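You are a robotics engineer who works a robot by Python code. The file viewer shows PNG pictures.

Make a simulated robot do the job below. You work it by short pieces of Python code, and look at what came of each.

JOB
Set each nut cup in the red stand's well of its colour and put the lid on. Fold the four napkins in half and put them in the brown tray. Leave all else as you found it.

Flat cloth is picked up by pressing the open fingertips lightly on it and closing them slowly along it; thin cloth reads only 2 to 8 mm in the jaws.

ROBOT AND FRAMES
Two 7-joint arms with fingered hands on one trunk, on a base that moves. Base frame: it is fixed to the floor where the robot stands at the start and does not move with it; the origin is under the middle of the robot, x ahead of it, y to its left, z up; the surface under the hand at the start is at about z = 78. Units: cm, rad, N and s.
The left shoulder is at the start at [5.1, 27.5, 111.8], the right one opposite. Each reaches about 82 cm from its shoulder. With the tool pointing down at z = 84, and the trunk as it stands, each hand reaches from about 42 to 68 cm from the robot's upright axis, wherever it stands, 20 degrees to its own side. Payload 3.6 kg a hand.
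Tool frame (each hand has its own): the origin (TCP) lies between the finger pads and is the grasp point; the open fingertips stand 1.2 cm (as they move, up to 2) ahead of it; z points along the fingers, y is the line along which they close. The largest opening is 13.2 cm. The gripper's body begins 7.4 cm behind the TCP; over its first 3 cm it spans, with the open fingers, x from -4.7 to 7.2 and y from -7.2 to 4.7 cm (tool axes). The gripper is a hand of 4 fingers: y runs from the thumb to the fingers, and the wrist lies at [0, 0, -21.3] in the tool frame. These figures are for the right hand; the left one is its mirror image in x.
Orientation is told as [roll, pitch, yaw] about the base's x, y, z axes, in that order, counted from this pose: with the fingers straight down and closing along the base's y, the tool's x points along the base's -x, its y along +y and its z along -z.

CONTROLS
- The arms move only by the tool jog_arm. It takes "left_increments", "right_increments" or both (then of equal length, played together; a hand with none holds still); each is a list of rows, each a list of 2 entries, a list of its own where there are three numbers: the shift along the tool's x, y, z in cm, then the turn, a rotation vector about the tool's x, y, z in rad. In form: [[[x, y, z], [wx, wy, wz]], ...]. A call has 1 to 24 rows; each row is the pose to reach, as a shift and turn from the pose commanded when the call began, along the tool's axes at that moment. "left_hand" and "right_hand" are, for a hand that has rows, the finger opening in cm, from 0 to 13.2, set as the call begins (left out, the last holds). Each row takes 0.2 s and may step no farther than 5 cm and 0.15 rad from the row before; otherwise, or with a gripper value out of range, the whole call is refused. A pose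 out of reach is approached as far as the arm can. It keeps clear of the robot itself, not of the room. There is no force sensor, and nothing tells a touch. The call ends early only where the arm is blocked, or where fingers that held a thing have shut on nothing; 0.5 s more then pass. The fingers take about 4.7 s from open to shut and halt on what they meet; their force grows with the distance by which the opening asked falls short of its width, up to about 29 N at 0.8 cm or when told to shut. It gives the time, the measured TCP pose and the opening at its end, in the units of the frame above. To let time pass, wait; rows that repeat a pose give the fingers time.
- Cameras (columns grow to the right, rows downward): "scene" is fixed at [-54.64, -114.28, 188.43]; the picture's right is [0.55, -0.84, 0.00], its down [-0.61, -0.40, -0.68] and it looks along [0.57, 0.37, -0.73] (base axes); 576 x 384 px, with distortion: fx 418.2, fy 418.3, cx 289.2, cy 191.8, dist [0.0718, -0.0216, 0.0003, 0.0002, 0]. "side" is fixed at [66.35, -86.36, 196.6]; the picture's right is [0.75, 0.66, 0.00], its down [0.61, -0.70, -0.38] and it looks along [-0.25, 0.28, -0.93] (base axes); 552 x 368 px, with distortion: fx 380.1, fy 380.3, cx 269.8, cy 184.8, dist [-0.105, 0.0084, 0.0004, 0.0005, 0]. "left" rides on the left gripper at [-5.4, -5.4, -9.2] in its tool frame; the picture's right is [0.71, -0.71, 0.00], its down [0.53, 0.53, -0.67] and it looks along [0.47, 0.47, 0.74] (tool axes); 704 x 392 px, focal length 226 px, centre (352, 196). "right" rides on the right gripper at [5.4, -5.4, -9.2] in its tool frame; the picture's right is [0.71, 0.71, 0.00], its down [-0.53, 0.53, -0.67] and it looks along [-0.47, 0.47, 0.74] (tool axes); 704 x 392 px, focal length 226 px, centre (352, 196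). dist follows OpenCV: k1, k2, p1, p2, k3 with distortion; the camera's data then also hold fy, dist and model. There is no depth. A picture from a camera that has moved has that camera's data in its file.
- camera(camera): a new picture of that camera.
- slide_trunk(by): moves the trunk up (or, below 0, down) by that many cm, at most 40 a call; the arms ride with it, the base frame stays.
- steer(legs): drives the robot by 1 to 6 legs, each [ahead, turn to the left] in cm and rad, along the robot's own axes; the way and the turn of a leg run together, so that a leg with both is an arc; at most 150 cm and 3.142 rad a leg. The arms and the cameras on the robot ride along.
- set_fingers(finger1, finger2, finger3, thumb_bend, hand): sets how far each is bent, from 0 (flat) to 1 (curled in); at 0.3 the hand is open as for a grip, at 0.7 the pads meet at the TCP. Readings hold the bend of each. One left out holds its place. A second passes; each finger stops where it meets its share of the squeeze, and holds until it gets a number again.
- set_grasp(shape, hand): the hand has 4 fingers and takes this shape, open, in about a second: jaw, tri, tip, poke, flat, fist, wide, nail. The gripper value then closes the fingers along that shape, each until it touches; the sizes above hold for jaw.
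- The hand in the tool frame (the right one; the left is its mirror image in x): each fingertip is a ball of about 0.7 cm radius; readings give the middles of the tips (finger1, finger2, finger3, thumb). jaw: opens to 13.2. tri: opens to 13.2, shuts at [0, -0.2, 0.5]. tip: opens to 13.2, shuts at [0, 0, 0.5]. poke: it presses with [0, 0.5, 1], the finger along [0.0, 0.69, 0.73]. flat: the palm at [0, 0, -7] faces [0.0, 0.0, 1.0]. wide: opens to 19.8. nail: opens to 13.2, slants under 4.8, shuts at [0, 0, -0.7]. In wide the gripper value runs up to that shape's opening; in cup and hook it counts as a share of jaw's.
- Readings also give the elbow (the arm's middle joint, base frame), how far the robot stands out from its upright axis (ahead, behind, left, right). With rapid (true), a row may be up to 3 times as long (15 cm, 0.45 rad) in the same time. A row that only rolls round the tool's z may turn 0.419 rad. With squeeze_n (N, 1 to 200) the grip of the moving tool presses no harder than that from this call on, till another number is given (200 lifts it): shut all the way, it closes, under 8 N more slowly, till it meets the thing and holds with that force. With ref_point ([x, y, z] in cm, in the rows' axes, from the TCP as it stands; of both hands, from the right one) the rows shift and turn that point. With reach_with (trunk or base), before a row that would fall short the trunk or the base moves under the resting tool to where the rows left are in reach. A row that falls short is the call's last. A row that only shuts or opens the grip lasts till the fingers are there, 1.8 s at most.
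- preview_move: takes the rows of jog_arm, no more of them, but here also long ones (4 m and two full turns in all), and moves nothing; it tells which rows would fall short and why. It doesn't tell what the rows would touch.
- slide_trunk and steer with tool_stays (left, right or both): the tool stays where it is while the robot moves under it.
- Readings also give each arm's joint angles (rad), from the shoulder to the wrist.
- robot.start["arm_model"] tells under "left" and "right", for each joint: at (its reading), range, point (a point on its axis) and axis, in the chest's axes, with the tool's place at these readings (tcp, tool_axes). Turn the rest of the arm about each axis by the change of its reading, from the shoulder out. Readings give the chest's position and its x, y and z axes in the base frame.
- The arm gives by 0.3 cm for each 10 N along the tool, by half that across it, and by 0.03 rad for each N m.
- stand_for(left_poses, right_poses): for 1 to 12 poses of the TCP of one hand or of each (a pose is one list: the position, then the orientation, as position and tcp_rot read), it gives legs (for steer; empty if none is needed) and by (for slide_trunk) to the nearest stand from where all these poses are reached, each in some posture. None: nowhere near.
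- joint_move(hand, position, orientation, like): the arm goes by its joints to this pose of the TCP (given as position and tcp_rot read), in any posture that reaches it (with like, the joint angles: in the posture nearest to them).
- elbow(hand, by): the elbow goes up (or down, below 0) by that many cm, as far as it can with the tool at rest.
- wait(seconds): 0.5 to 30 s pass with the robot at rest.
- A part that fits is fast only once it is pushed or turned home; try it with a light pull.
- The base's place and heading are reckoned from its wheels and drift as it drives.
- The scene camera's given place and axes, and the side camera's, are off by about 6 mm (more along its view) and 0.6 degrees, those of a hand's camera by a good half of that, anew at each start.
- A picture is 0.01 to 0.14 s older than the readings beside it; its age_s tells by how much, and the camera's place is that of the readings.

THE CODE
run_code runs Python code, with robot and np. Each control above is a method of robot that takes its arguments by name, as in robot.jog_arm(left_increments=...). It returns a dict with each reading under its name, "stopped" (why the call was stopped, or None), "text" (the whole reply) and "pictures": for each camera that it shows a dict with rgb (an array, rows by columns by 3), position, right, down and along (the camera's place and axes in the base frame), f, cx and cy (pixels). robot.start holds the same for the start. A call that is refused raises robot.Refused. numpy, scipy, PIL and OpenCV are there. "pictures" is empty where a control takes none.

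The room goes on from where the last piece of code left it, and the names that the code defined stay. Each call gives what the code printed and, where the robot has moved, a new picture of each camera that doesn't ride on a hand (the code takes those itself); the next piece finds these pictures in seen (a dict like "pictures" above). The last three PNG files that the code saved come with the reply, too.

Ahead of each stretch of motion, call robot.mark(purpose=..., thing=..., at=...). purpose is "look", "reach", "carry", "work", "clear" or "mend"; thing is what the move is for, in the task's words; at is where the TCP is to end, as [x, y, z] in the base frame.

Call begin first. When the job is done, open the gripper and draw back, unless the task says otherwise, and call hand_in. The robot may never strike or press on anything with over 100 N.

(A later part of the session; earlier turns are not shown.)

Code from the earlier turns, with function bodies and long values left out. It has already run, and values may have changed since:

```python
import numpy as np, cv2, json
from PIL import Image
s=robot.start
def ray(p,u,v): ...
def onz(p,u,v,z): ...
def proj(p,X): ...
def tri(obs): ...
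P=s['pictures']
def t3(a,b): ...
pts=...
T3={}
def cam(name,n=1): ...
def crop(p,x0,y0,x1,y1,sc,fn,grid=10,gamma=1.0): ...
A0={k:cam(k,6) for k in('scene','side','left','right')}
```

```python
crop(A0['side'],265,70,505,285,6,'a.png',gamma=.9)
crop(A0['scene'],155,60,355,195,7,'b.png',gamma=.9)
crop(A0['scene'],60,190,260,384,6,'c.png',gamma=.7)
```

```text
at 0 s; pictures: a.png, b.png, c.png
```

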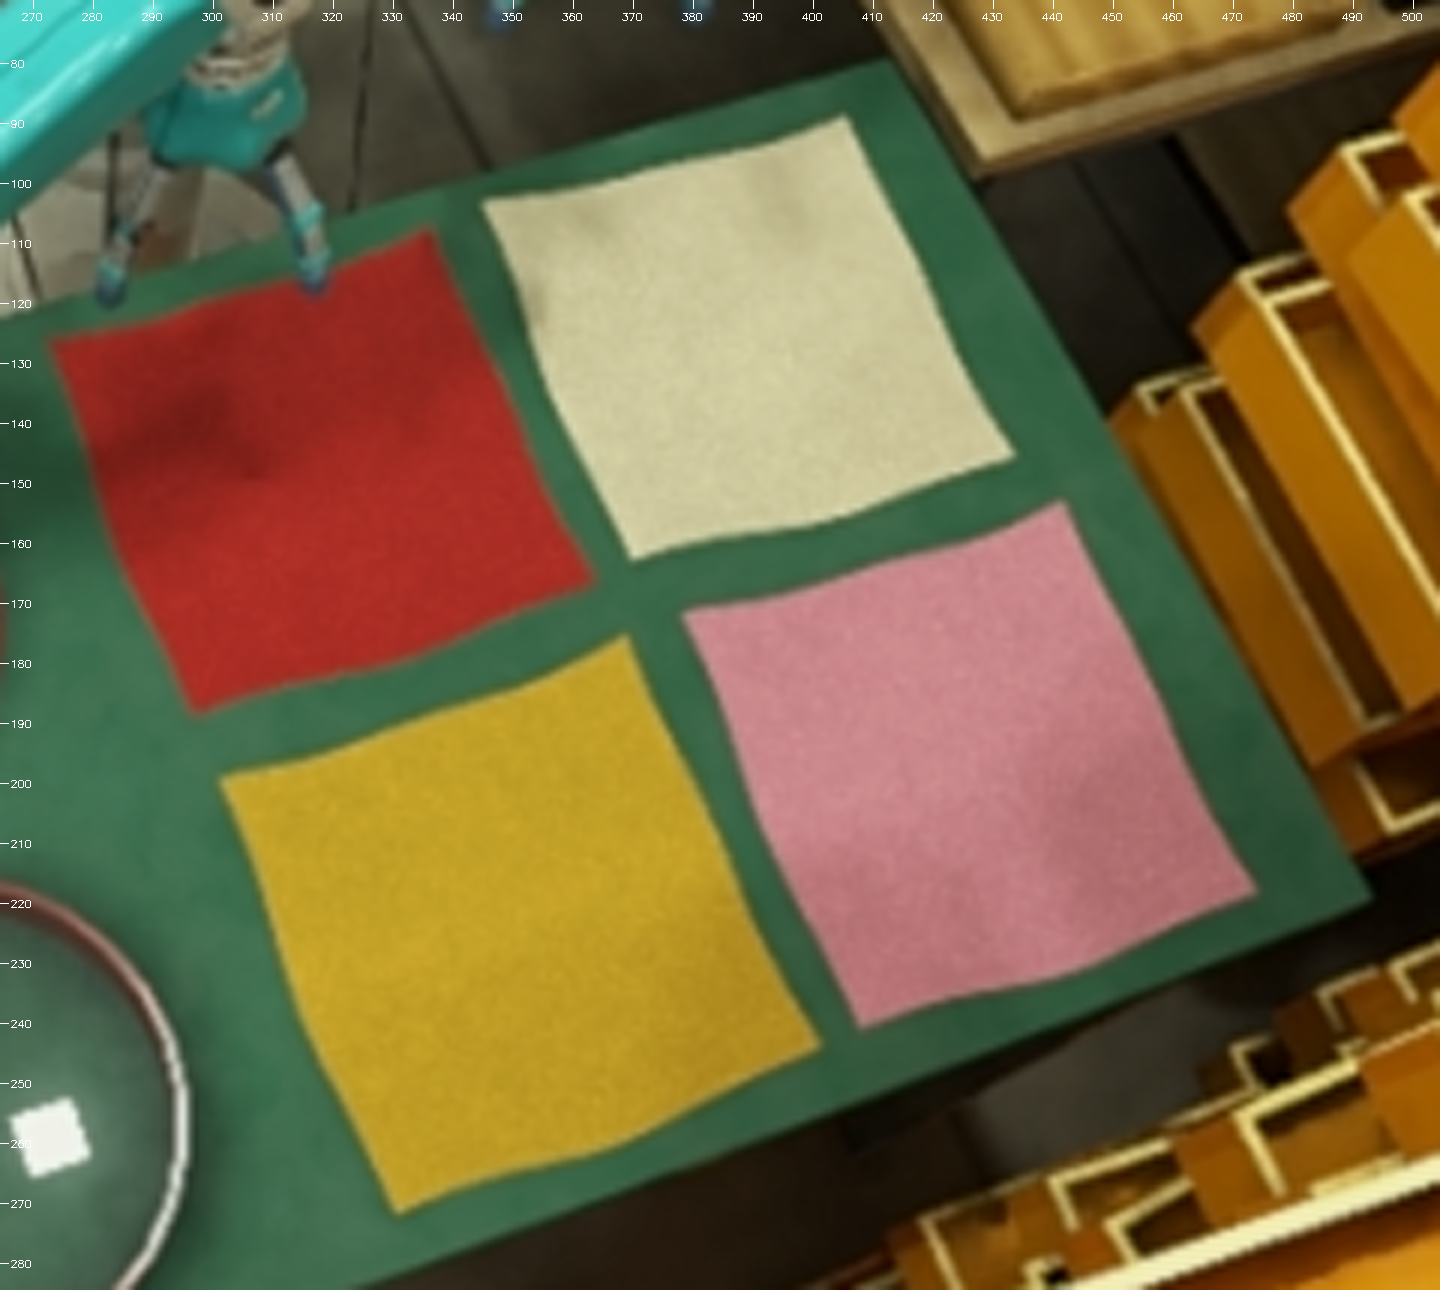

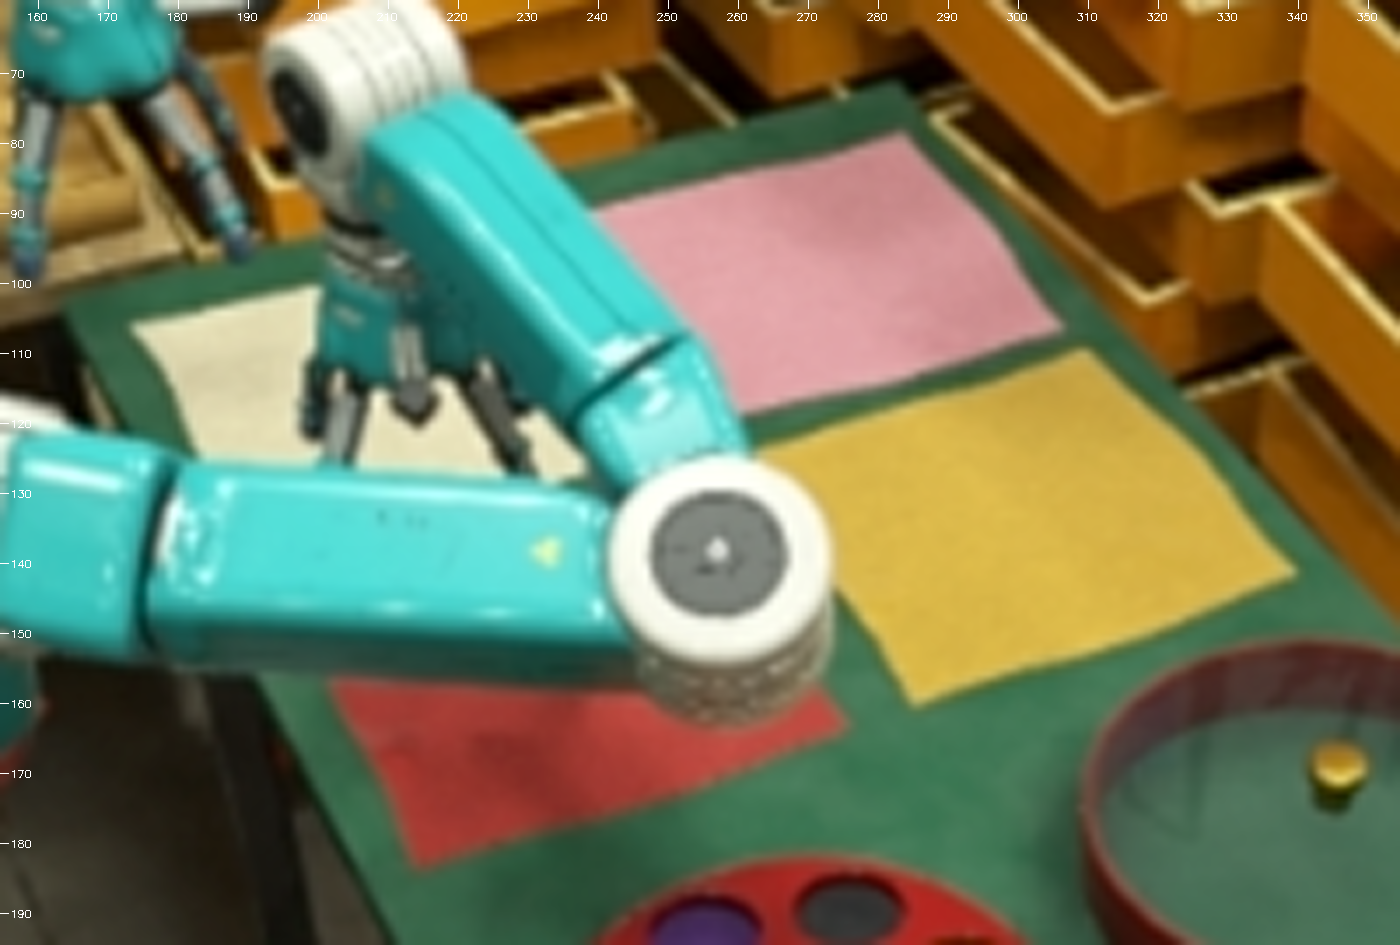

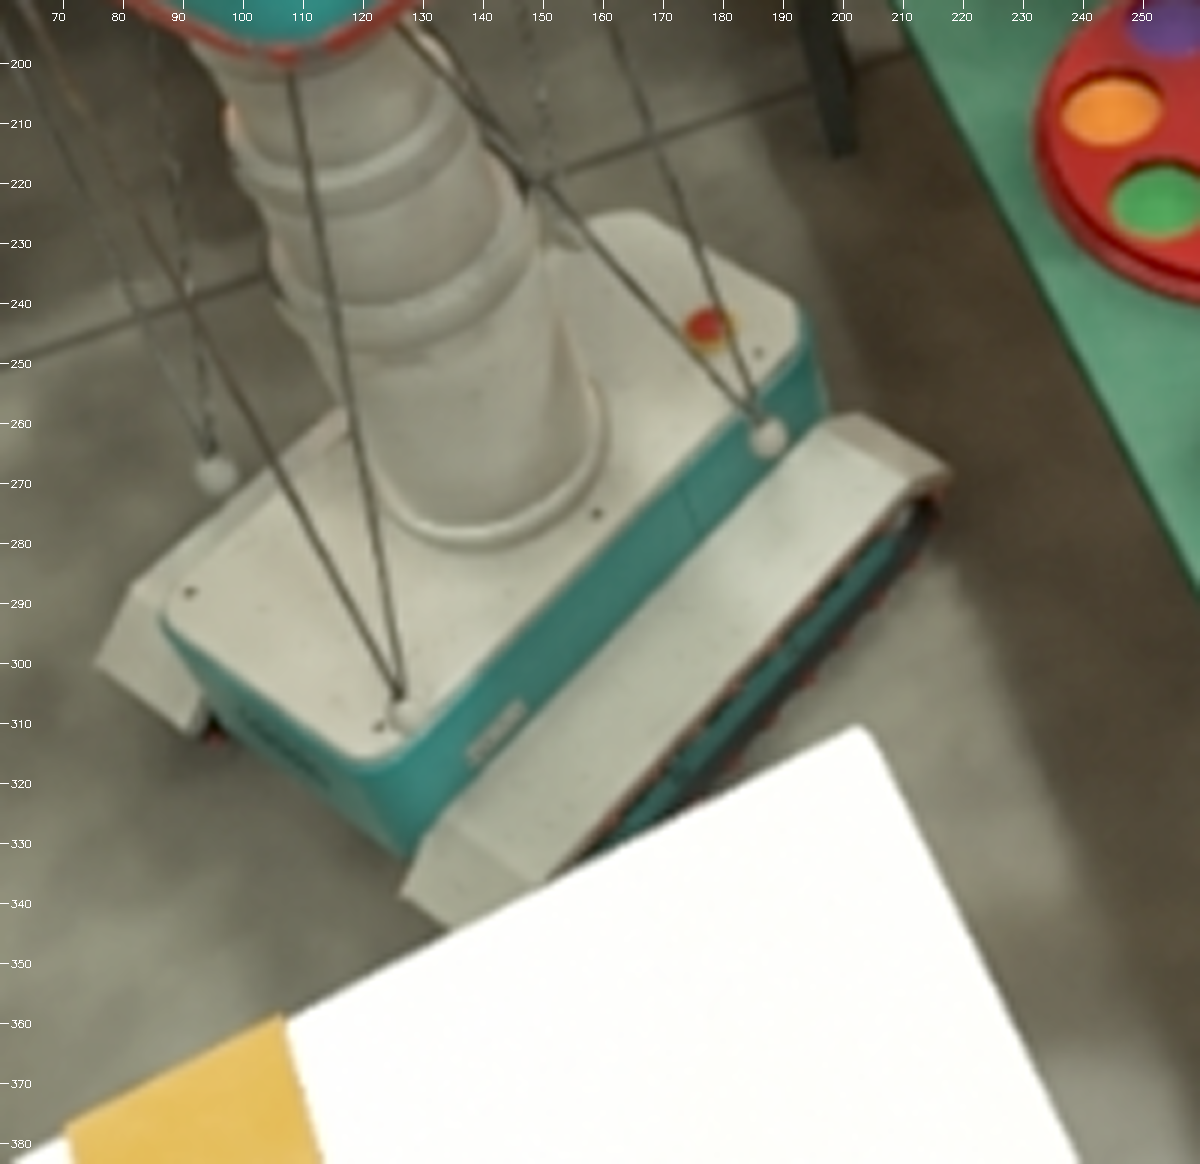

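```python
from scipy.spatial.transform import Rotation as Rot
from scipy.optimize import least_squares
def c2p(x0,y0,sc): return lambda X,Y:(x0+(X+.5)/sc-.5,y0+(Y+.5)/sc-.5)
sa=c2p(220,140,7); sb=c2p(55,130,6); sc_=c2p(265,70,6); sd=c2p(155,60,7); h2=c2p(0,0,2); f3=c2p(0,0,3)
obs={ # name:{cam:(u,v)}
'c_pink':{'scene':sa(365,818),'side':sb(638,222)},'c_black':{'scene':sa(528,733),'side':sb(695,355)},'c_blue':{'scene':sa(674,906),'side':sb(503,435)},
'c_purple':{'scene':sa(454,1025),'side':sb(449,264)},'c_yellow':{'scene':sa(602,1204),'side':sb(287,343)},'c_orange':{'scene':sa(857,1127),'side':sb(289,530)},
'c_green':{'scene':sa(742,1388),'side':sb(139,413)},'c_white':{'scene':sa(901,549),'side':sb(815,701)},
'w_white':{'scene':sa(351,477),'side':sb(1026,261)},'w_purple':{'scene':sa(250,376),'side':sb(1160,188)},'w_black':{'scene':sa(394,351),'side':sb(1168,311)},
'w_yellow':{'scene':sa(507,422),'side':sb(1067,399)},'w_blue':{'scene':sa(508,535),'side':sb(932,381)},'w_pink':{'scene':sa(385,610),'side':sb(873,273)},
'w_green':{'scene':sa(233,582),'side':sb(926,160)},'w_orange':{'scene':sa(177,476),'side':sb(1053,126)},
'knob':{'scene':sa(884,203),'side':sb(1187,749)},
'n_redNR':{'scene':sd(419,872),'side':sc_(48,340),'right':h2(775,6)},
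'n_redFR':{'scene':sd(851,724),'side':sc_(196,717),'right':h2(347,145)},
'n_redNL':{'side':sc_(433,227),'right':h2(820,379),'left':h2(780,91)},
'n_redFL':{'side':sc_(598,580),'right':h2(553,429)},
'n_creNR':{'side':sc_(482,203),'right':h2(832,407),'left':h2(722,122)},
'n_creFR':{'side':sc_(632,562),'right':h2(568,443)},
'n_creNL':{'side':sc_(847,115),'scene':sd(130,326)},
'n_creFL':{'side':sc_(1018,456),'right':h2(641,568)},
'n_yelNR':{'scene':sd(916,708),'side':sc_(218,778),'right':h2(294,164)},
'n_yelFR':{'scene':sd(1299,574),'side':sc_(398,1217),'right':h2(4,268)},
'n_yelFL':{'scene':sd(1087,347),'side':sc_(824,1046),'right':h2(304,479)},
'n_yelNL':{'side':sc_(628,632),'right':h2(517,437)},
'n_pinFR':{'scene':sd(1065,327),'side':sc_(861,1031),'right':h2(324,490)},
'n_pinFL':{'scene':sd(904,131),'side':sc_(1260,890)},
'n_pinNL':{'side':sc_(1064,499),'right':h2(624,576)},
'n_pinNR':{'side':sc_(681,612)},
't_FL':{'scene':sd(898,82),'side':sc_(1373,899)},'t_NL':{'scene':sd(60,303),'side':sc_(886,57)},'t_FR':{'scene':f3(1460,873),'side':f3(272,1094)},'t_NR':{'side':sb(30,342)},
'tr_NL':{'scene':sa(724,710),'side':sb(697,514)},'tr_FL':{'scene':f3(1212,625),'side':f3(587,942)},'tr_FR':{'scene':f3(1420,855),'side':f3(266,1043)},'tr_NR':{'side':sb(101,699)},
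}
def adj(p,d):
    q=dict(p);R=Rot.from_rotvec(d[3:]).as_matrix()
    q['position']=np.array(p['position'])+d[:3]
    for k in('right','down','along'): q[k]=R@np.array(p[k])
    return q
cams=['scene','side','left','right'];names=list(obs)
grp={'c':0,'w':1,'knob':2,'n':3,'t':4,'tr':5}
z0=np.array([80.8,78.7,84,76.7,76.5,79.5])
x0=np.concatenate([np.zeros(24),z0]+[onz(A0['side'],*obs[n]['side'],z0[grp[n.split('_')[0]]])[:2] for n in names])
def res(x):
    r=[];C={c:adj(A0[c],x[6*i:6*i+6]) for i,c in enumerate(cams)}
    for i,c in enumerate(cams):
        sp,sr=(0.5,0.007) if i<2 else (0.35,0.005)
        r+=list(x[6*i:6*i+3]/sp)+list(x[6*i+3:6*i+6]/sr)
    r.append((x[27]-x[28]-0.2)/0.1)
    for j,n in enumerate(names):
        X=[x[30+2*j],x[31+2*j],x[24+grp[n.split('_')[0]]]]
        for c,uv in obs[n].items(): r+=list((proj(C[c],X)[0]-uv)/0.4)
    return np.array(r)
sol=least_squares(res,x0,loss='soft_l1');x=sol.x
print(np.sqrt(np.mean(sol.fun**2)),np.abs(sol.fun).max())
DC={c:x[6*i:6*i+6] for i,c in enumerate(cams)}
for c in cams: print(c,DC[c][:3],np.degrees(DC[c][3:]))
print('z',x[24:30])
W={n:np.array([x[30+2*j],x[31+2*j],x[24+grp[n.split('_')[0]]]]) for j,n in enumerate(names)}
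d=(W['t_FL']-W['t_FR'])+(W['t_NL']-W['t_NR']);TH=np.arctan2(d[1],d[0])-np.pi/2;print('TH',TH)
eu=np.array([np.cos(TH),np.sin(TH),0]);ev=np.array([-np.sin(TH),np.cos(TH),0]);ez=np.array([0,0,1.])
RT=np.array([eu,ev,ez]).T
def toT(X): return np.array(X)@RT
def frT(X): return np.array(X)@RT.T
for n in names: print(n,W[n],toT(W[n]))
```

```text
0.48489238850233113 1.8055907751777056
scene [ 0.14 -0.03  0.49] [-0.26 -0.32 -0.19]
side [ 0.02  0.21 -0.25] [-0.24 -0.22 -0.43]
left [ 0.24  0.05 -0.2 ] [ 0.02 -0.1   0.01]
right [-0.44 -0.13  0.12] [-0.18 -0.05  0.17]
z [81.22 79.3  85.18 77.25 77.   80.38]
TH -0.5231425564078627
c_pink [  4.5  -70.32  81.22] [ 39.03 -58.67  81.22]
c_black [ 12.54 -73.75  81.22] [ 47.71 -57.62  81.22]
c_blue [  8.12 -83.9   81.22] [ 48.95 -68.62  81.22]
c_purple [ -1.82 -79.17  81.22] [ 37.98 -69.5   81.22]
c_yellow [ -5.23 -88.43  81.22] [ 39.65 -79.22  81.22]
c_orange [  3.26 -95.31  81.22] [ 50.44 -80.94  81.22]
c_green [ -8.59 -96.72  81.22] [ 40.88 -88.08  81.22]
c_white [ 31.21 -82.88  81.22] [ 68.44 -56.21  81.22]
w_white [ 21.84 -57.39  79.3 ] [ 47.59 -38.8   79.3 ]
w_purple [ 24.54 -49.16  79.3 ] [ 45.82 -30.32  79.3 ]
w_black [ 29.96 -54.4   79.3 ] [ 53.13 -32.16  79.3 ]
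w_yellow [ 29.18 -61.88  79.3 ] [ 56.19 -39.03  79.3 ]
w_blue [ 22.9  -65.96  79.3 ] [ 52.79 -45.7   79.3 ]
w_pink [ 15.84 -63.54  79.3 ] [ 45.47 -47.13  79.3 ]
w_green [ 13.21 -56.54  79.3 ] [ 39.69 -42.37  79.3 ]
w_orange [ 17.17 -50.2   79.3 ] [ 39.96 -34.91  79.3 ]
knob [ 47.96 -72.64  85.18] [ 77.83 -38.96  85.18]
n_redNR [ 21.37 -32.48  77.25] [ 34.74 -17.47  77.25]
n_redFR [ 43.26 -45.45  77.25] [ 60.18 -17.76  77.25]
n_redNL [ 33.93 -10.86  77.25] [34.82  7.54 77.25]
n_redFL [ 55.54 -23.52  77.25] [59.86  7.37 77.25]
n_creNR [35.2  -7.21 77.25] [34.09 11.34 77.25]
n_creFR [ 56.28 -21.36  77.25] [59.42  9.62 77.25]
n_creNL [48.8  13.95 77.25] [35.31 36.46 77.25]
n_creFL [70.31 -0.29 77.25] [61.05 34.87 77.25]
n_yelNR [ 46.64 -47.38  77.25] [ 64.07 -17.74  77.25]
n_yelFR [ 68.91 -59.96  77.25] [ 89.65 -17.51  77.25]
n_yelFL [ 80.95 -37.91  77.25] [89.07  7.6  77.25]
n_yelNL [ 58.92 -25.32  77.25] [63.69  7.5  77.25]
n_pinFR [ 81.91 -35.76  77.25] [88.82  9.95 77.25]
n_pinFL [ 95.29 -14.27  77.25] [89.68 35.24 77.25]
n_pinNL [73.78 -0.58 77.25] [64.2  36.36 77.25]
n_pinNR [ 60.39 -22.1   77.25] [63.35 11.03 77.25]
t_FL [100.79 -10.17  77.  ] [92.39 41.54 77.  ]
t_NL [48.3  19.74 77.  ] [31.98 41.23 77.  ]
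t_FR [  32.39 -128.48   77.  ] [ 92.24 -95.11  77.  ]
t_NR [-19.84 -98.71  77.  ] [ 32.13 -95.42  77.  ]
tr_NL [ 18.97 -80.08  80.38] [ 56.44 -59.89  80.38]
tr_FL [ 46.24 -96.27  80.38] [ 88.16 -60.3   80.38]
tr_FR [  29.48 -124.43   80.38] [ 87.71 -93.06  80.38]
tr_NR [   2.08 -108.42   80.38] [ 55.97 -92.88  80.38]
at 0 s; pictures: none, as the robot has not moved
```

```python
SC=adj(A0['scene'],DC['scene']);SD=adj(A0['side'],DC['side'])
crop(A0['side'],0,0,200,368,4,'a.png',gamma=.7,grid=20)
crop(A0['scene'],280,200,576,384,5,'b.png',gamma=1,grid=20)
for z in range(100,160,10):
    X=onz(SC,203.5,310.5,z);print(z,toT(X),proj(SD,X), toT(onz(SC,239.5,383,z)),toT(onz(SC,62,383,z)))
for nm,uv,z in[('fenderFR',(218,268),14),('fenderRR',(126.5,338.5),14),('fenderRL',(75.5,300),14),('ballFR',(187.5,262.5),30),('ballRR',(127,308.5),30),('ballRL',(95.5,268),30),('leg',(199,215),0)]:
    for zz in (z-4,z,z+4): print(nm,onz(SC,*uv,zz),toT(onz(SC,*uv,zz)))
```

```text
100 [ 13.83 -76.65 100.  ] [[74.25 90.68]] [ 15.24 -94.93 100.  ] [-15.97 -78.58 100.  ]
110 [ 13.38 -82.23 110.  ] [[40.81 75.33]] [ 14.64 -98.45 110.  ] [-13.06 -83.94 110.  ]
120 [ 12.94 -87.81 120.  ] [[ 2.72 57.86]] [  14.04 -101.97  120.  ] [-10.15 -89.3  120.  ]
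130 [ 12.5  -93.39 130.  ] [[-40.4   38.11]] [  13.44 -105.5   130.  ] [ -7.24 -94.66 130.  ]
140 [ 12.06 -98.96 140.  ] [[-88.49  16.12]] [  12.84 -109.02  140.  ] [  -4.33 -100.02  140.  ]
150 [  11.62 -104.54  150.  ] [[-140.73   -7.7 ]] [  12.24 -112.54  150.  ] [  -1.43 -105.38  150.  ]
fenderFR [ 23.35 -22.68  10.  ] [31.56 -7.98 10.  ]
fenderFR [ 21.61 -24.73  14.  ] [ 31.07 -10.62  14.  ]
fenderFR [ 19.87 -26.78  18.  ] [ 30.59 -13.27  18.  ]
fenderRR [-25.59 -12.57  10.  ] [-15.89 -23.68  10.  ]
fenderRR [-26.24 -14.85  14.  ] [-15.31 -25.97  14.  ]
fenderRR [-26.89 -17.12  18.  ] [-14.74 -28.26  18.  ]
fenderRL [-25.44  21.15  10.  ] [-32.6    5.61  10.  ]
fenderRL [-26.09  18.12  14.  ] [-31.65   2.66  14.  ]
fenderRL [-26.74  15.09  18.  ] [-30.7   -0.28  18.  ]
ballFR [ 11.09 -17.34  26.  ] [18.27 -9.48 26.  ]
ballFR [  9.48 -19.72  30.  ] [ 18.06 -12.35  30.  ]
ballFR [  7.87 -22.1   34.  ] [ 17.86 -15.22  34.  ]
ballRR [-19.28 -11.93  26.  ] [-10.74 -19.97  26.  ]
ballRR [-20.15 -14.44  30.  ] [-10.24 -22.58  30.  ]
ballRR [-21.01 -16.96  34.  ] [ -9.73 -25.19  34.  ]
ballRL [-13.2   14.92  26.  ] [-18.89   6.33  26.  ]
ballRL [-14.21  11.74  30.  ] [-18.18   3.07  30.  ]
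ballRL [-15.23   8.57  34.  ] [-17.47  -0.18  34.  ]
leg [51.84 17.79 -4.  ] [36.02 41.31 -4.  ]
leg [49.64 15.06  0.  ] [35.47 37.84  0.  ]
leg [47.43 12.32  4.  ] [34.93 34.37  4.  ]
at 0 s; pictures: a.png, b.png
```

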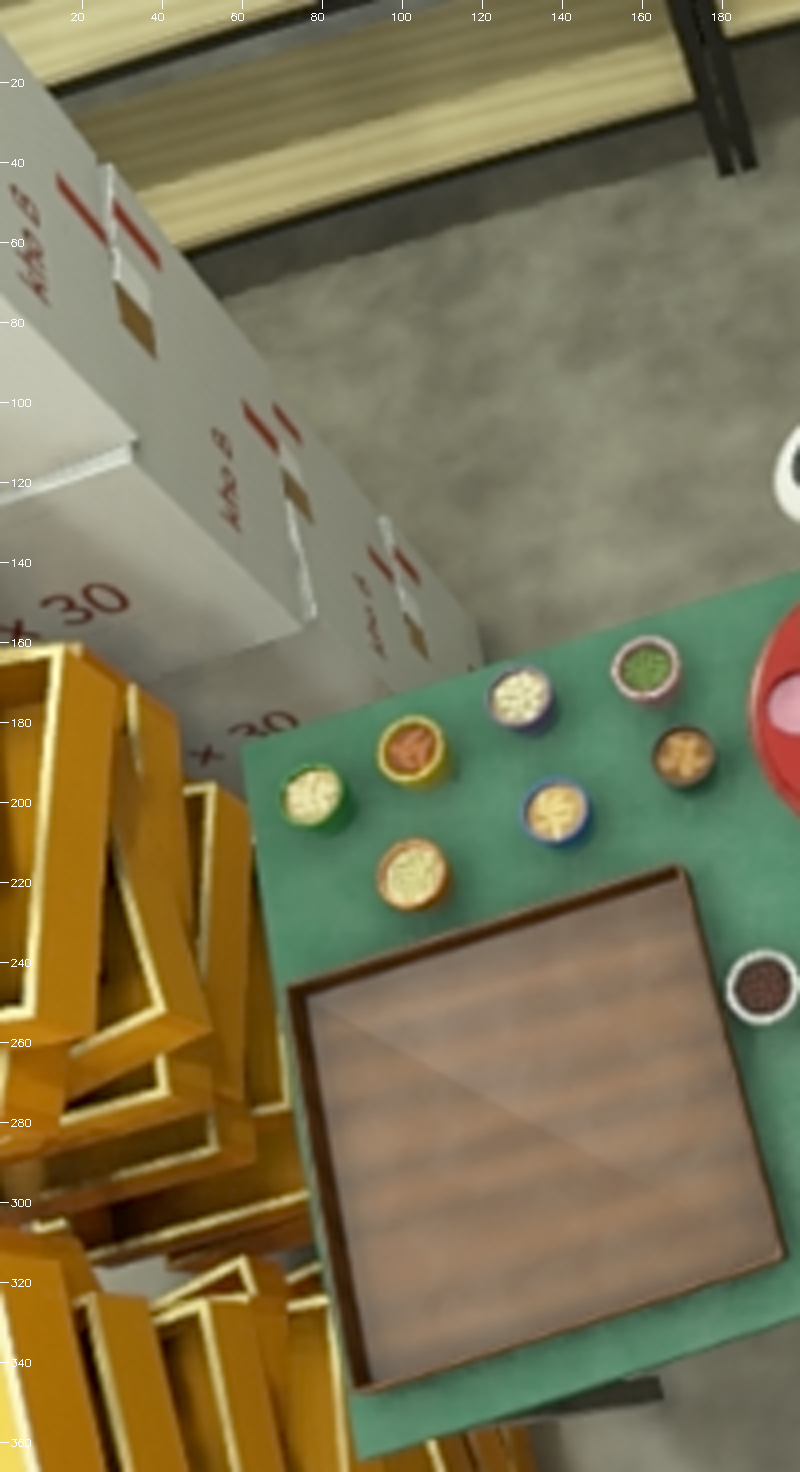

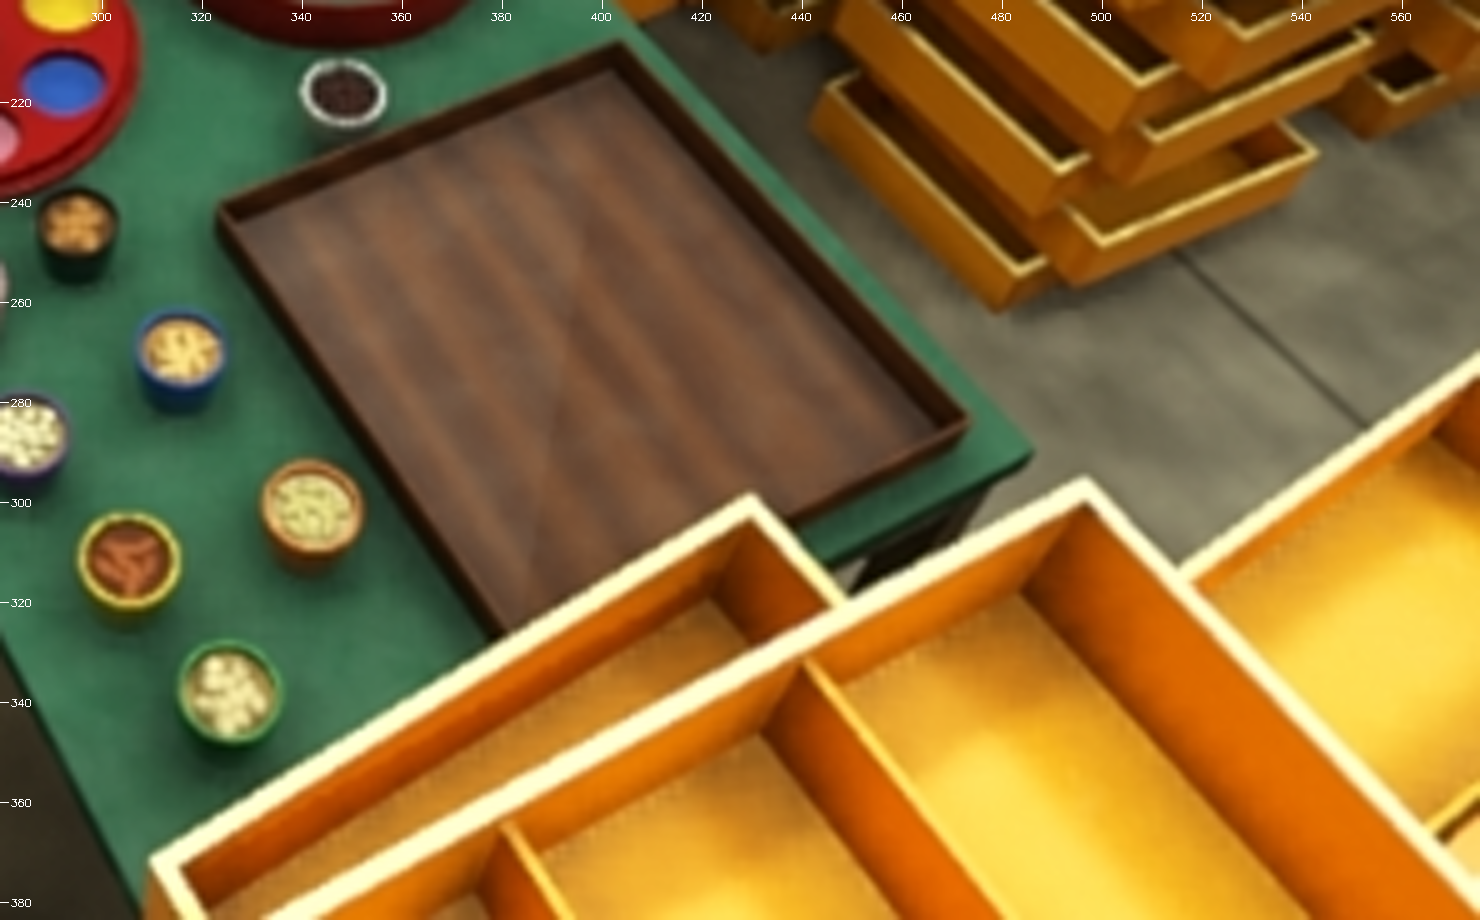

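```python
for a,b in[((429.5,297.5),(16.5,160.5)),((429.5,297.5),(8,254)),((309.5,371),(16.5,160.5))]:
    X,e=tri([(SC,*a),(SD,*b)]);print(toT(X),e)
for z in (80,90,100,110,120,130,140):print(z,toT(onz(SD,0,73.5,z)),toT(onz(SD,33,110,z)))
print('shelf',toT(onz(SD,181,43,0)),toT(onz(SD,47,62,15)))
for z in (60,70,80):print('sidetable',z,toT(onz(SD,429,97,z)),toT(onz(SD,385,25,z)),toT(onz(SD,520,67,z)))
def pose(T,yaw=0,roll=0,pitch=0): return [float(a) for a in list(frT(T))+[roll,pitch,yaw]]
def sf(**k):
    r=robot.stand_for(**k);print({a:b for a,b in r.items() if a not in('pictures',)})
    return r
ps=[pose([*toT(W[n])[:2],80],TH) for n in('c_green','c_orange','c_white','w_purple','w_orange','w_yellow','c_pink')]
r=sf(right_poses=ps)
r=sf(right_poses=ps+[pose([77.8,-39,84],TH)])
r=sf(right_poses=[pose([77.8,-39,84],TH),pose([47.6,-39,90],TH)])
r=sf(right_poses=[pose([88,-15,78],TH),pose([65,-15,78],TH)],left_poses=[pose([88,5,78],TH),pose([65,5,78],TH)])
```

```text
[ 47.82 -95.42 115.49] [8.56, 8.56]
[ 60.89 -98.95 103.46] [1.0, 1.0]
[ 29.89 -98.59  96.84] [0.36, 0.36]
80 [ -24.86 -113.4    80.  ] [  -1.3  -100.68   80.  ]
90 [ -14.08 -107.22   90.  ] [  7.45 -95.59  90.  ]
100 [  -3.3  -101.04  100.  ] [ 16.2 -90.5 100. ]
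110 [  7.48 -94.86 110.  ] [ 24.96 -85.41 110.  ]
120 [ 18.25 -88.67 120.  ] [ 33.71 -80.32 120.  ]
130 [ 29.03 -82.49 130.  ] [ 42.46 -75.23 130.  ]
140 [ 39.81 -76.31 140.  ] [ 51.21 -70.14 140.  ]
shelf [-89.44 -38.39   0.  ] [ -91.7  -122.34   15.  ]
sidetable 60 [33.05 55.66 60.  ] [-10.69  55.82  60.  ] [ 31.41 107.71  60.  ]
sidetable 70 [38.   48.54 70.  ] [-2.53 48.69 70.  ] [36.48 96.77 70.  ]
sidetable 80 [42.95 41.42 80.  ] [ 5.63 41.55 80.  ] [41.55 85.83 80.  ]
{'stopped': None, 'text': 'legs: [[0.0, 1.326], [-30.92, 0.0], [0.0, -1.326]]\nby: 10.0', 'legs': [[0.0, 1.326], [-30.92, 0.0], [0.0, -1.326]], 'by': 10.0}
{'stopped': None, 'text': 'legs: [[0.0, -1.571], [22.5, 0.0], [0.0, 1.571]]\nby: 10.0', 'legs': [[0.0, -1.571], [22.5, 0.0], [0.0, 1.571]], 'by': 10.0}
{'stopped': None, 'text': 'legs: [[0.0, -0.464], [16.77, 0.0], [0.0, 0.464]]\nby: -10.0', 'legs': [[0.0, -0.464], [16.77, 0.0], [0.0, 0.464]], 'by': -10.0}
{'stopped': None, 'text': 'legs: None\nby: None', 'legs': None, 'by': None}
at 0 s; pictures: scene, side
```

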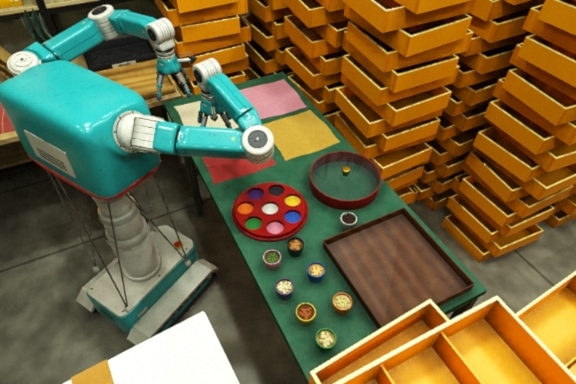

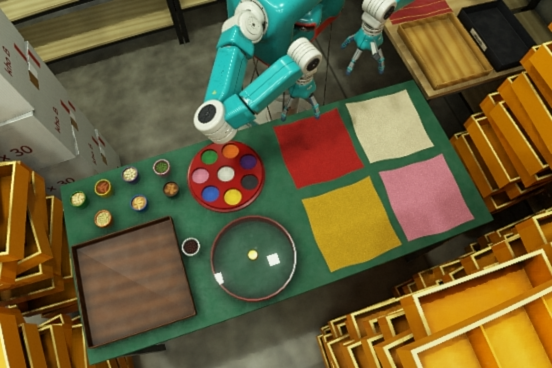

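```python
for z in (80,85,90,95):
    print(z,[onz(SC,*f3(*uv),z) for uv in[(322,600),(88,472),(478,500)]],onz(SD,*f3(945,117),z),onz(SD,*f3(1020,45),z))
AM=s['arm_model'];R0=np.diag([-1.,1,-1])
def rpy2R(r): return Rot.from_euler('xyz',r).as_matrix()@R0
def R2rpy(R): return Rot.from_matrix(R@R0.T).as_euler('xyz')
def fk(h,q):
    m=AM[h];R=np.eye(3);t=np.zeros(3);pts=[];axs=[]
    for i in range(7):
        p=np.array(m['point'][i]);a=np.array(m['axis'][i]);a=a/np.linalg.norm(a)
        pts.append(R@p+t);axs.append(R@a)
        Ri=Rot.from_rotvec(a*(q[i]-m['at'][i])).as_matrix()
        t=R@(p-Ri@p)+t;R=R@Ri
    return R@np.array(m['tcp'])+t,R@np.array(m['tool_axes']).T,np.array(pts),np.array(axs)
def chest(r): return np.array(r['chest position']),np.array(r['chest axes']).T
def ik(h,p,R,q0,ch,it=60):
    cp,cR=ch;p=cR.T@(np.array(p)-cp);R=cR.T@R;q=np.array(q0,float);rg=np.array(AM[h]['range'])
    for k in range(it):
        pp,RR,pts,axs=fk(h,q)
        e=np.concatenate([(p-pp)/30,Rot.from_matrix(R@RR.T).as_rotvec()])
        if np.linalg.norm(e)<1e-4:break
        J=np.vstack([np.cross(axs,pp-pts).T/30,axs.T])
        free=np.ones(7)
        for _ in range(3):
            Jf=J*free;dq=Jf.T@np.linalg.solve(Jf@Jf.T+1e-3*np.eye(6),e)
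            bad=((q<=rg[:,0]+.02)&(dq<0))|((q>=rg[:,1]-.02)&(dq>0))
            if not bad.any():break
            free[bad]=0
        q=np.clip(q+dq*min(1,.3/(np.abs(dq).max()+1e-9)),rg[:,0]+.02,rg[:,1]-.02)
    pp,RR,pts,axs=fk(h,q)
    return q,np.linalg.norm(p-pp),pts@cR.T+cp
for h in('left','right'):
    p,R,pts,_=fk(h,s[h+'_joint angles']);cp,cR=chest(s);print(cR@p+cp,R2rpy(cR@R),pts@cR.T+cp)
r=robot.preview_move(right_increments=[[[-10,-20,10],[0,0,0.5]]]);print(r)
r=robot.preview_move(right_increments=[[[-45,0,14],[0,0,0.]]]);print(r['text'])
r=robot.preview_move(right_increments=[[[-37,0,14],[0,0,0.]]]);print(r['text'])
r=robot.preview_move(right_increments=[[[-55,0,14],[0,0,0.]]]);print(r['text'])
```

```text
80 [array([-6.48, -8.85, 80.  ]), array([-7.53, 31.89, 80.  ]), array([ 15.35, -11.45,  80.  ])] [ 8.66  7.83 80.  ] [ 8.35 25.14 80.  ]
85 [array([ -8.68, -13.69,  85.  ]), array([-9.69, 25.18, 85.  ]), array([ 12.14, -16.17,  85.  ])] [11.14  3.79 85.  ] [10.84 20.36 85.  ]
90 [array([-10.89, -18.53,  90.  ]), array([-11.84,  18.46,  90.  ]), array([  8.94, -20.9 ,  90.  ])] [13.62 -0.24 90.  ] [13.33 15.57 90.  ]
95 [array([-13.09, -23.37,  95.  ]), array([-14.  ,  11.75,  95.  ]), array([  5.73, -25.62,  95.  ])] [16.1  -4.28 95.  ] [15.83 10.79 95.  ]
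[ 34.93  -5.75 101.61] [0.   0.01 0.  ] [[  3.09  21.45 109.51]
 [  5.16  27.52 111.78]
 [ 14.35  26.94 113.46]
 [ 35.53  22.74 117.85]
 [ 37.33  13.45 119.82]
 [ 35.08  -5.76 122.9 ]
 [ 35.04  -5.75 117.41]]
[ 29.14 -29.89  97.67] [-0.  0. -0.] [[  3.09 -21.46 109.51]
 [  4.69 -28.04 110.14]
 [  8.62 -36.48 109.18]
 [ 20.26 -55.16 108.19]
 [ 24.93 -47.69 112.15]
 [ 29.2  -29.83 118.96]
 [ 29.18 -29.84 113.46]]
{'stopped': None, 'text': 'every row is in reach\nright fingertips at the last pose, as now bent (base frame): [[32.7, -46.5, 87.2], [42.5, -43.6, 87.1], [45.4, -53.4, 87.2], [35.5, -56.3, 87.2]]', 'every row is in reach': '', 'right fingertips at the last pose, as now bent (base frame)': [[32.7, -46.5, 87.2], [42.5, -43.6, 87.1], [45.4, -53.4, 87.2], [35.5, -56.3, 87.2]], 'pictures': {}}
right hand would fall short: row 1 (row 1: the arm is stretched; short by 9.3 cm and 0.0 rad; no clear posture reaches the last pose from here; it does with the base 20.0 cm ahead and 0.0 to the left; with reach_with the robot looks for a place from which the rows are in reach)
right fingertips at the last pose, as now bent (base frame): [[66.9, -30.0, 83.0], [74.1, -22.8, 83.0], [81.3, -30.0, 83.0], [74.1, -37.3, 83.0]]
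right hand would fall short: row 1 (row 1: the arm is stretched; short by 1.1 cm and 0.0 rad; the last pose is in reach with the trunk moved by -5.0 cm; with reach_with the robot looks for a place from which the rows are in reach)
right fingertips at the last pose, as now bent (base frame): [[58.9, -29.9, 83.1], [66.1, -22.8, 83.0], [73.3, -30.0, 83.0], [66.1, -37.3, 83.1]]
right hand would fall short: row 1 (row 1: the arm is stretched; short by 19.3 cm and 0.0 rad; no clear posture reaches the last pose from here; it does with the base 30.0 cm ahead and 0.0 to the left; with reach_with the robot looks for a place from which the rows are in reach)
right fingertips at the last pose, as now bent (base frame): [[76.9, -30.0, 83.0], [84.1, -22.8, 83.0], [91.3, -30.0, 83.0], [84.1, -37.3, 83.0]]
at 0 s; pictures: scene, side
```

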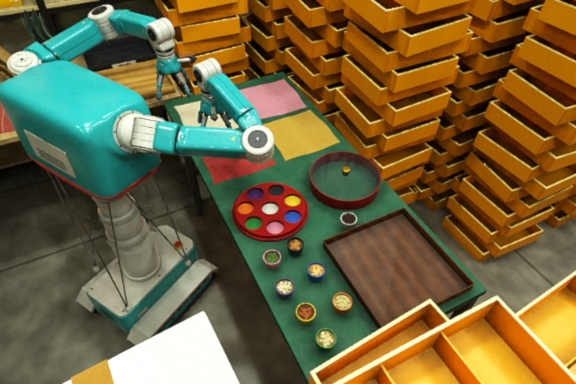

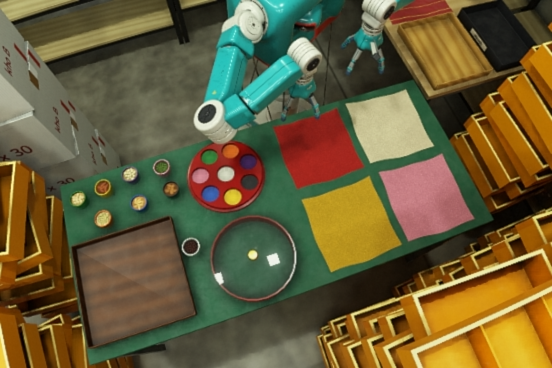

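```python
def Rz(a): return Rot.from_euler('z',a).as_matrix()
cp0,cR0=chest(s);b0=np.array(s['robot x, y, heading'])
def chest_at(u,v,hd,dz=0):
    R=Rz(TH+hd);return frT([u,v,0])+R@(cp0-[b0[0],b0[1],0])+[0,0,dz],R@cR0
def RY(yawT): return Rz(TH+yawT)@R0
ch=chest_at(13,-19,np.radians(-10))
q=np.array(s['right_joint angles'])
# follow from the start pose
p0,Rr,_,_=fk('right',q);p0=ch[1]@p0+ch[0];print(toT(p0))
def path_sim(h,q,p0,y0,p1,y1,ch,n=10):
    worst=0
    for t in np.linspace(0,1,n+1)[1:]:
        q,e,pts=ik(h,p0+(p1-p0)*t,RY(y0+(y1-y0)*t),q,ch);worst=max(worst,e)
    return q,worst,pts
y0=np.radians(-10)
for col in['white','black','pink','blue','purple','yellow','orange','green']:
    for n,z in(('c_'+col,88),('c_'+col,80),('w_'+col,89),('w_'+col,81)):
        p1=np.array([*W[n][:2],z]);y1=np.radians(45)
        q,e,pts=path_sim('right',q,p0,y0,p1,y1,ch);p0,y0=p1,y1
        print(n,z,round(e,2),q,toT(pts[3]))
```

```text
[ 36.24 -53.62  97.67]
c_white 88 0.0 [ 1.31  0.64 -0.85  0.93 -1.92  1.72  1.08] [ 40.26 -61.96 106.07]
c_white 80 0.0 [ 1.21  0.57 -0.89  0.85 -1.96  1.57  1.04] [ 39.91 -60.92 102.39]
w_white 89 0.0 [ 1.08  0.64 -0.81  2.06 -1.8   1.97  2.07] [ 37.3  -63.71  99.71]
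w_white 81 0.0 [ 0.95  0.63 -0.93  2.02 -1.99  1.83  1.99] [ 35.   -64.08  95.92]
c_black 88 0.0 [ 0.84  1.14 -0.63  2.03 -1.72  1.79  1.56] [ 25.51 -75.21 103.33]
c_black 80 0.0 [ 0.72  1.08 -0.72  1.98 -1.89  1.66  1.51] [ 24.33 -74.62  99.7 ]
w_black 89 0.0 [ 1.21  0.42 -0.88  1.74 -1.88  1.93  2.  ] [ 41.13 -56.77 100.9 ]
w_black 81 0.0 [ 1.1   0.41 -0.99  1.7  -2.02  1.8   1.95] [ 39.38 -57.09  97.06]
c_pink 88 0.0 [ 0.6   1.37 -0.48  2.33 -1.63  1.7   1.63] [ 17.87 -78.12 105.87]
c_pink 80 0.0 [ 0.48  1.28 -0.61  2.27 -1.87  1.58  1.59] [ 17.02 -77.45 101.75]
w_pink 89 0.0 [ 0.95  0.9  -0.7   2.18 -1.73  1.92  1.93] [ 31.51 -70.62 100.76]
w_pink 81 0.0 [ 0.82  0.88 -0.82  2.14 -1.94  1.79  1.85] [ 29.26 -70.51  96.99]
c_blue 88 0.0 [ 0.76  1.29 -0.57  1.78 -1.69  1.71  1.19] [ 21.55 -77.2  105.65]
c_blue 80 0.0 [ 0.66  1.22 -0.64  1.74 -1.82  1.57  1.16] [ 21.14 -76.58 102.1 ]
w_blue 89 0.0 [ 1.07  0.77 -0.77  1.88 -1.81  1.91  1.78] [ 35.44 -67.11 101.43]
w_blue 81 0.0 [ 0.95  0.75 -0.86  1.84 -1.96  1.77  1.72] [ 33.7  -66.97  97.69]
c_purple 88 0.0 [ 0.32  1.7  -0.35  2.12 -1.51  1.42  1.21] [ 10.84 -78.66 113.45]
c_purple 80 0.0 [ 0.27  1.54 -0.47  2.08 -1.73  1.35  1.23] [ 11.43 -78.86 108.01]
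w_purple 89 0.0 [ 1.17  0.41 -0.9   2.01 -1.83  1.99  2.27] [ 40.6  -56.62  99.38]
w_purple 81 0.0 [ 1.05  0.42 -1.04  1.96 -2.01  1.85  2.18] [ 38.42 -57.48  95.56]
c_yellow 88 0.0 [ 0.38  1.72 -0.47  1.78 -1.45  1.39  0.87] [ 11.1 -78.6 114. ]
c_yellow 80 0.0 [ 0.33  1.58 -0.55  1.74 -1.6   1.29  0.88] [ 11.85 -78.91 109.33]
w_yellow 89 0.0 [ 1.21  0.59 -0.87  1.69 -1.84  1.87  1.82] [ 39.65 -61.45 102.46]
w_yellow 81 0.0 [ 1.09  0.56 -0.96  1.65 -1.97  1.74  1.77] [ 38.19 -61.39  98.6 ]
c_orange 88 0.0 [ 0.85  1.34 -0.67  1.34 -1.67  1.64  0.76] [ 21.76 -77.38 107.72]
c_orange 80 0.0 [ 0.75  1.26 -0.71  1.29 -1.74  1.49  0.74] [ 21.94 -76.82 104.21]
w_orange 89 0.0 [ 1.13  0.59 -0.92  2.3  -1.72  1.94  2.41] [ 38.55 -62.   100.19]
w_orange 81 0.0 [ 0.99  0.6  -1.09  2.25 -1.97  1.83  2.31] [ 35.92 -62.88  96.05]
c_green 88 0.0 [ 0.61  1.64 -0.68  1.4  -1.44  1.44  0.56] [ 13.68 -78.75 112.6 ]
c_green 80 0.0 [ 0.53  1.53 -0.73  1.35 -1.51  1.3   0.55] [ 14.52 -78.8  108.82]
w_green 89 0.0 [ 1.07  0.89 -0.88  2.39 -1.66  1.84  2.24] [ 33.54 -69.7  102.99]
w_green 81 0.0 [ 0.92  0.87 -1.03  2.34 -1.93  1.74  2.15] [ 31.26 -69.81  98.58]
at 0 s; pictures: none, as the robot has not moved
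```

```python
RS=dict(s);CMD={}
def upd(r,reset=()):
    global RS
    RS={**RS,**{k:v for k,v in r.items() if k!='pictures'}}
    for h in reset: CMD[h]=meas(h)
    if r.get('stopped'): print('STOPPED:',r['stopped'])
    return r
def meas(h): return np.array(RS[h+'_position'],float),rpy2R(RS[h+'_tcp_rot'])
def show(hs=('left','right')):
    b=RS['robot x, y, heading']
    print('t',RS['clock'],'base',toT([b[0],b[1],0])[:2],round(np.degrees(b[2]-TH),1),'chest',RS['chest position'],RS['chest axes'][0])
    for h in hs:
        p,R=meas(h);print(h,toT(p),np.degrees(R2rpy(RT.T@R)),'w',RS[h+'_width'],'elbow',toT(RS[h+'_elbow']),'q',RS[h+'_joint angles'])
tg=frT([13,-19,0])[:2];d=tg-b0[:2];a=np.arctan2(d[1],d[0])
robot.mark(purpose='reach',thing='nut cups',at=[float(v) for v in frT([36.2,-53.6,97.5])])
r=upd(robot.steer(legs=[[0,float(a-b0[2])],[float(np.linalg.norm(d)),0],[0,float(TH+np.radians(-10)-a)]]),('left','right'))
print(r['text']);show()
pr=cam('right');pl=cam('left')
Image.fromarray(pr['rgb']).resize((1408,784),Image.LANCZOS).save('a.png');Image.fromarray(pl['rgb']).resize((1408,784),Image.LANCZOS).save('b.png')
```

```text
clock: 8.3
left_position: [24.44, -49.14, 101.45]
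left_tcp_rot: [0.0, 0.007, -0.709]
left_width: 13.19
left_shape: jaw
left_bend: [0.3, 0.3, 0.3, 0.3]
left_fingertips: [[-7.23, 0.02, 0.51], [-0.05, 7.37, 0.43], [7.31, -0.03, 0.58], [-0.02, -7.37, 0.51]]
left_joint angles: [1.81, 0.309, -1.103, 1.595, -1.377, 1.726, 0.12]
left_elbow: [43.49, -27.89, 117.81]
right_position: [4.37, -63.67, 97.5]
right_tcp_rot: [-0.003, 0.004, -0.71]
right_width: 13.19
right_shape: jaw
right_bend: [0.3, 0.3, 0.3, 0.3]
right_fingertips: [[7.15, 0.05, 0.48], [-0.06, 7.21, 0.52], [-7.23, 0.04, 0.43], [0.05, -7.31, 0.49]]
right_joint angles: [0.892, 1.295, -0.361, 2.443, -1.292, 1.929, 2.908]
right_elbow: [-18.9, -77.0, 108.2]
trunk travel left (down, up): [-37.2, 30.4]
robot x, y, heading: [1.9, -21.99, -0.708]
stands out: [43.0, 26.0, 34.0, 62.0]
chest position: [2.59, -22.73, 109.46]
chest axes: [[0.7575, -0.6508, -0.0514], [0.6517, 0.7585, 0.0001], [0.0389, -0.0335, 0.9987]]
t 8.3 base [ 12.63 -18.1 ] -10.6 chest [2.59, -22.73, 109.46] [0.7575, -0.6508, -0.0514]
left [ 45.72 -30.36 101.45] [  0.     0.4  -10.65] w 13.19 elbow [ 51.61  -2.43 117.81] q [1.81, 0.309, -1.103, 1.595, -1.377, 1.726, 0.12]
right [ 35.6  -52.97  97.5 ] [ -0.17   0.23 -10.71] w 13.19 elbow [ 22.1  -76.14 108.2 ] q [0.892, 1.295, -0.361, 2.443, -1.292, 1.929, 2.908]
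at 8 s; pictures: scene, side, a.png, b.png
```

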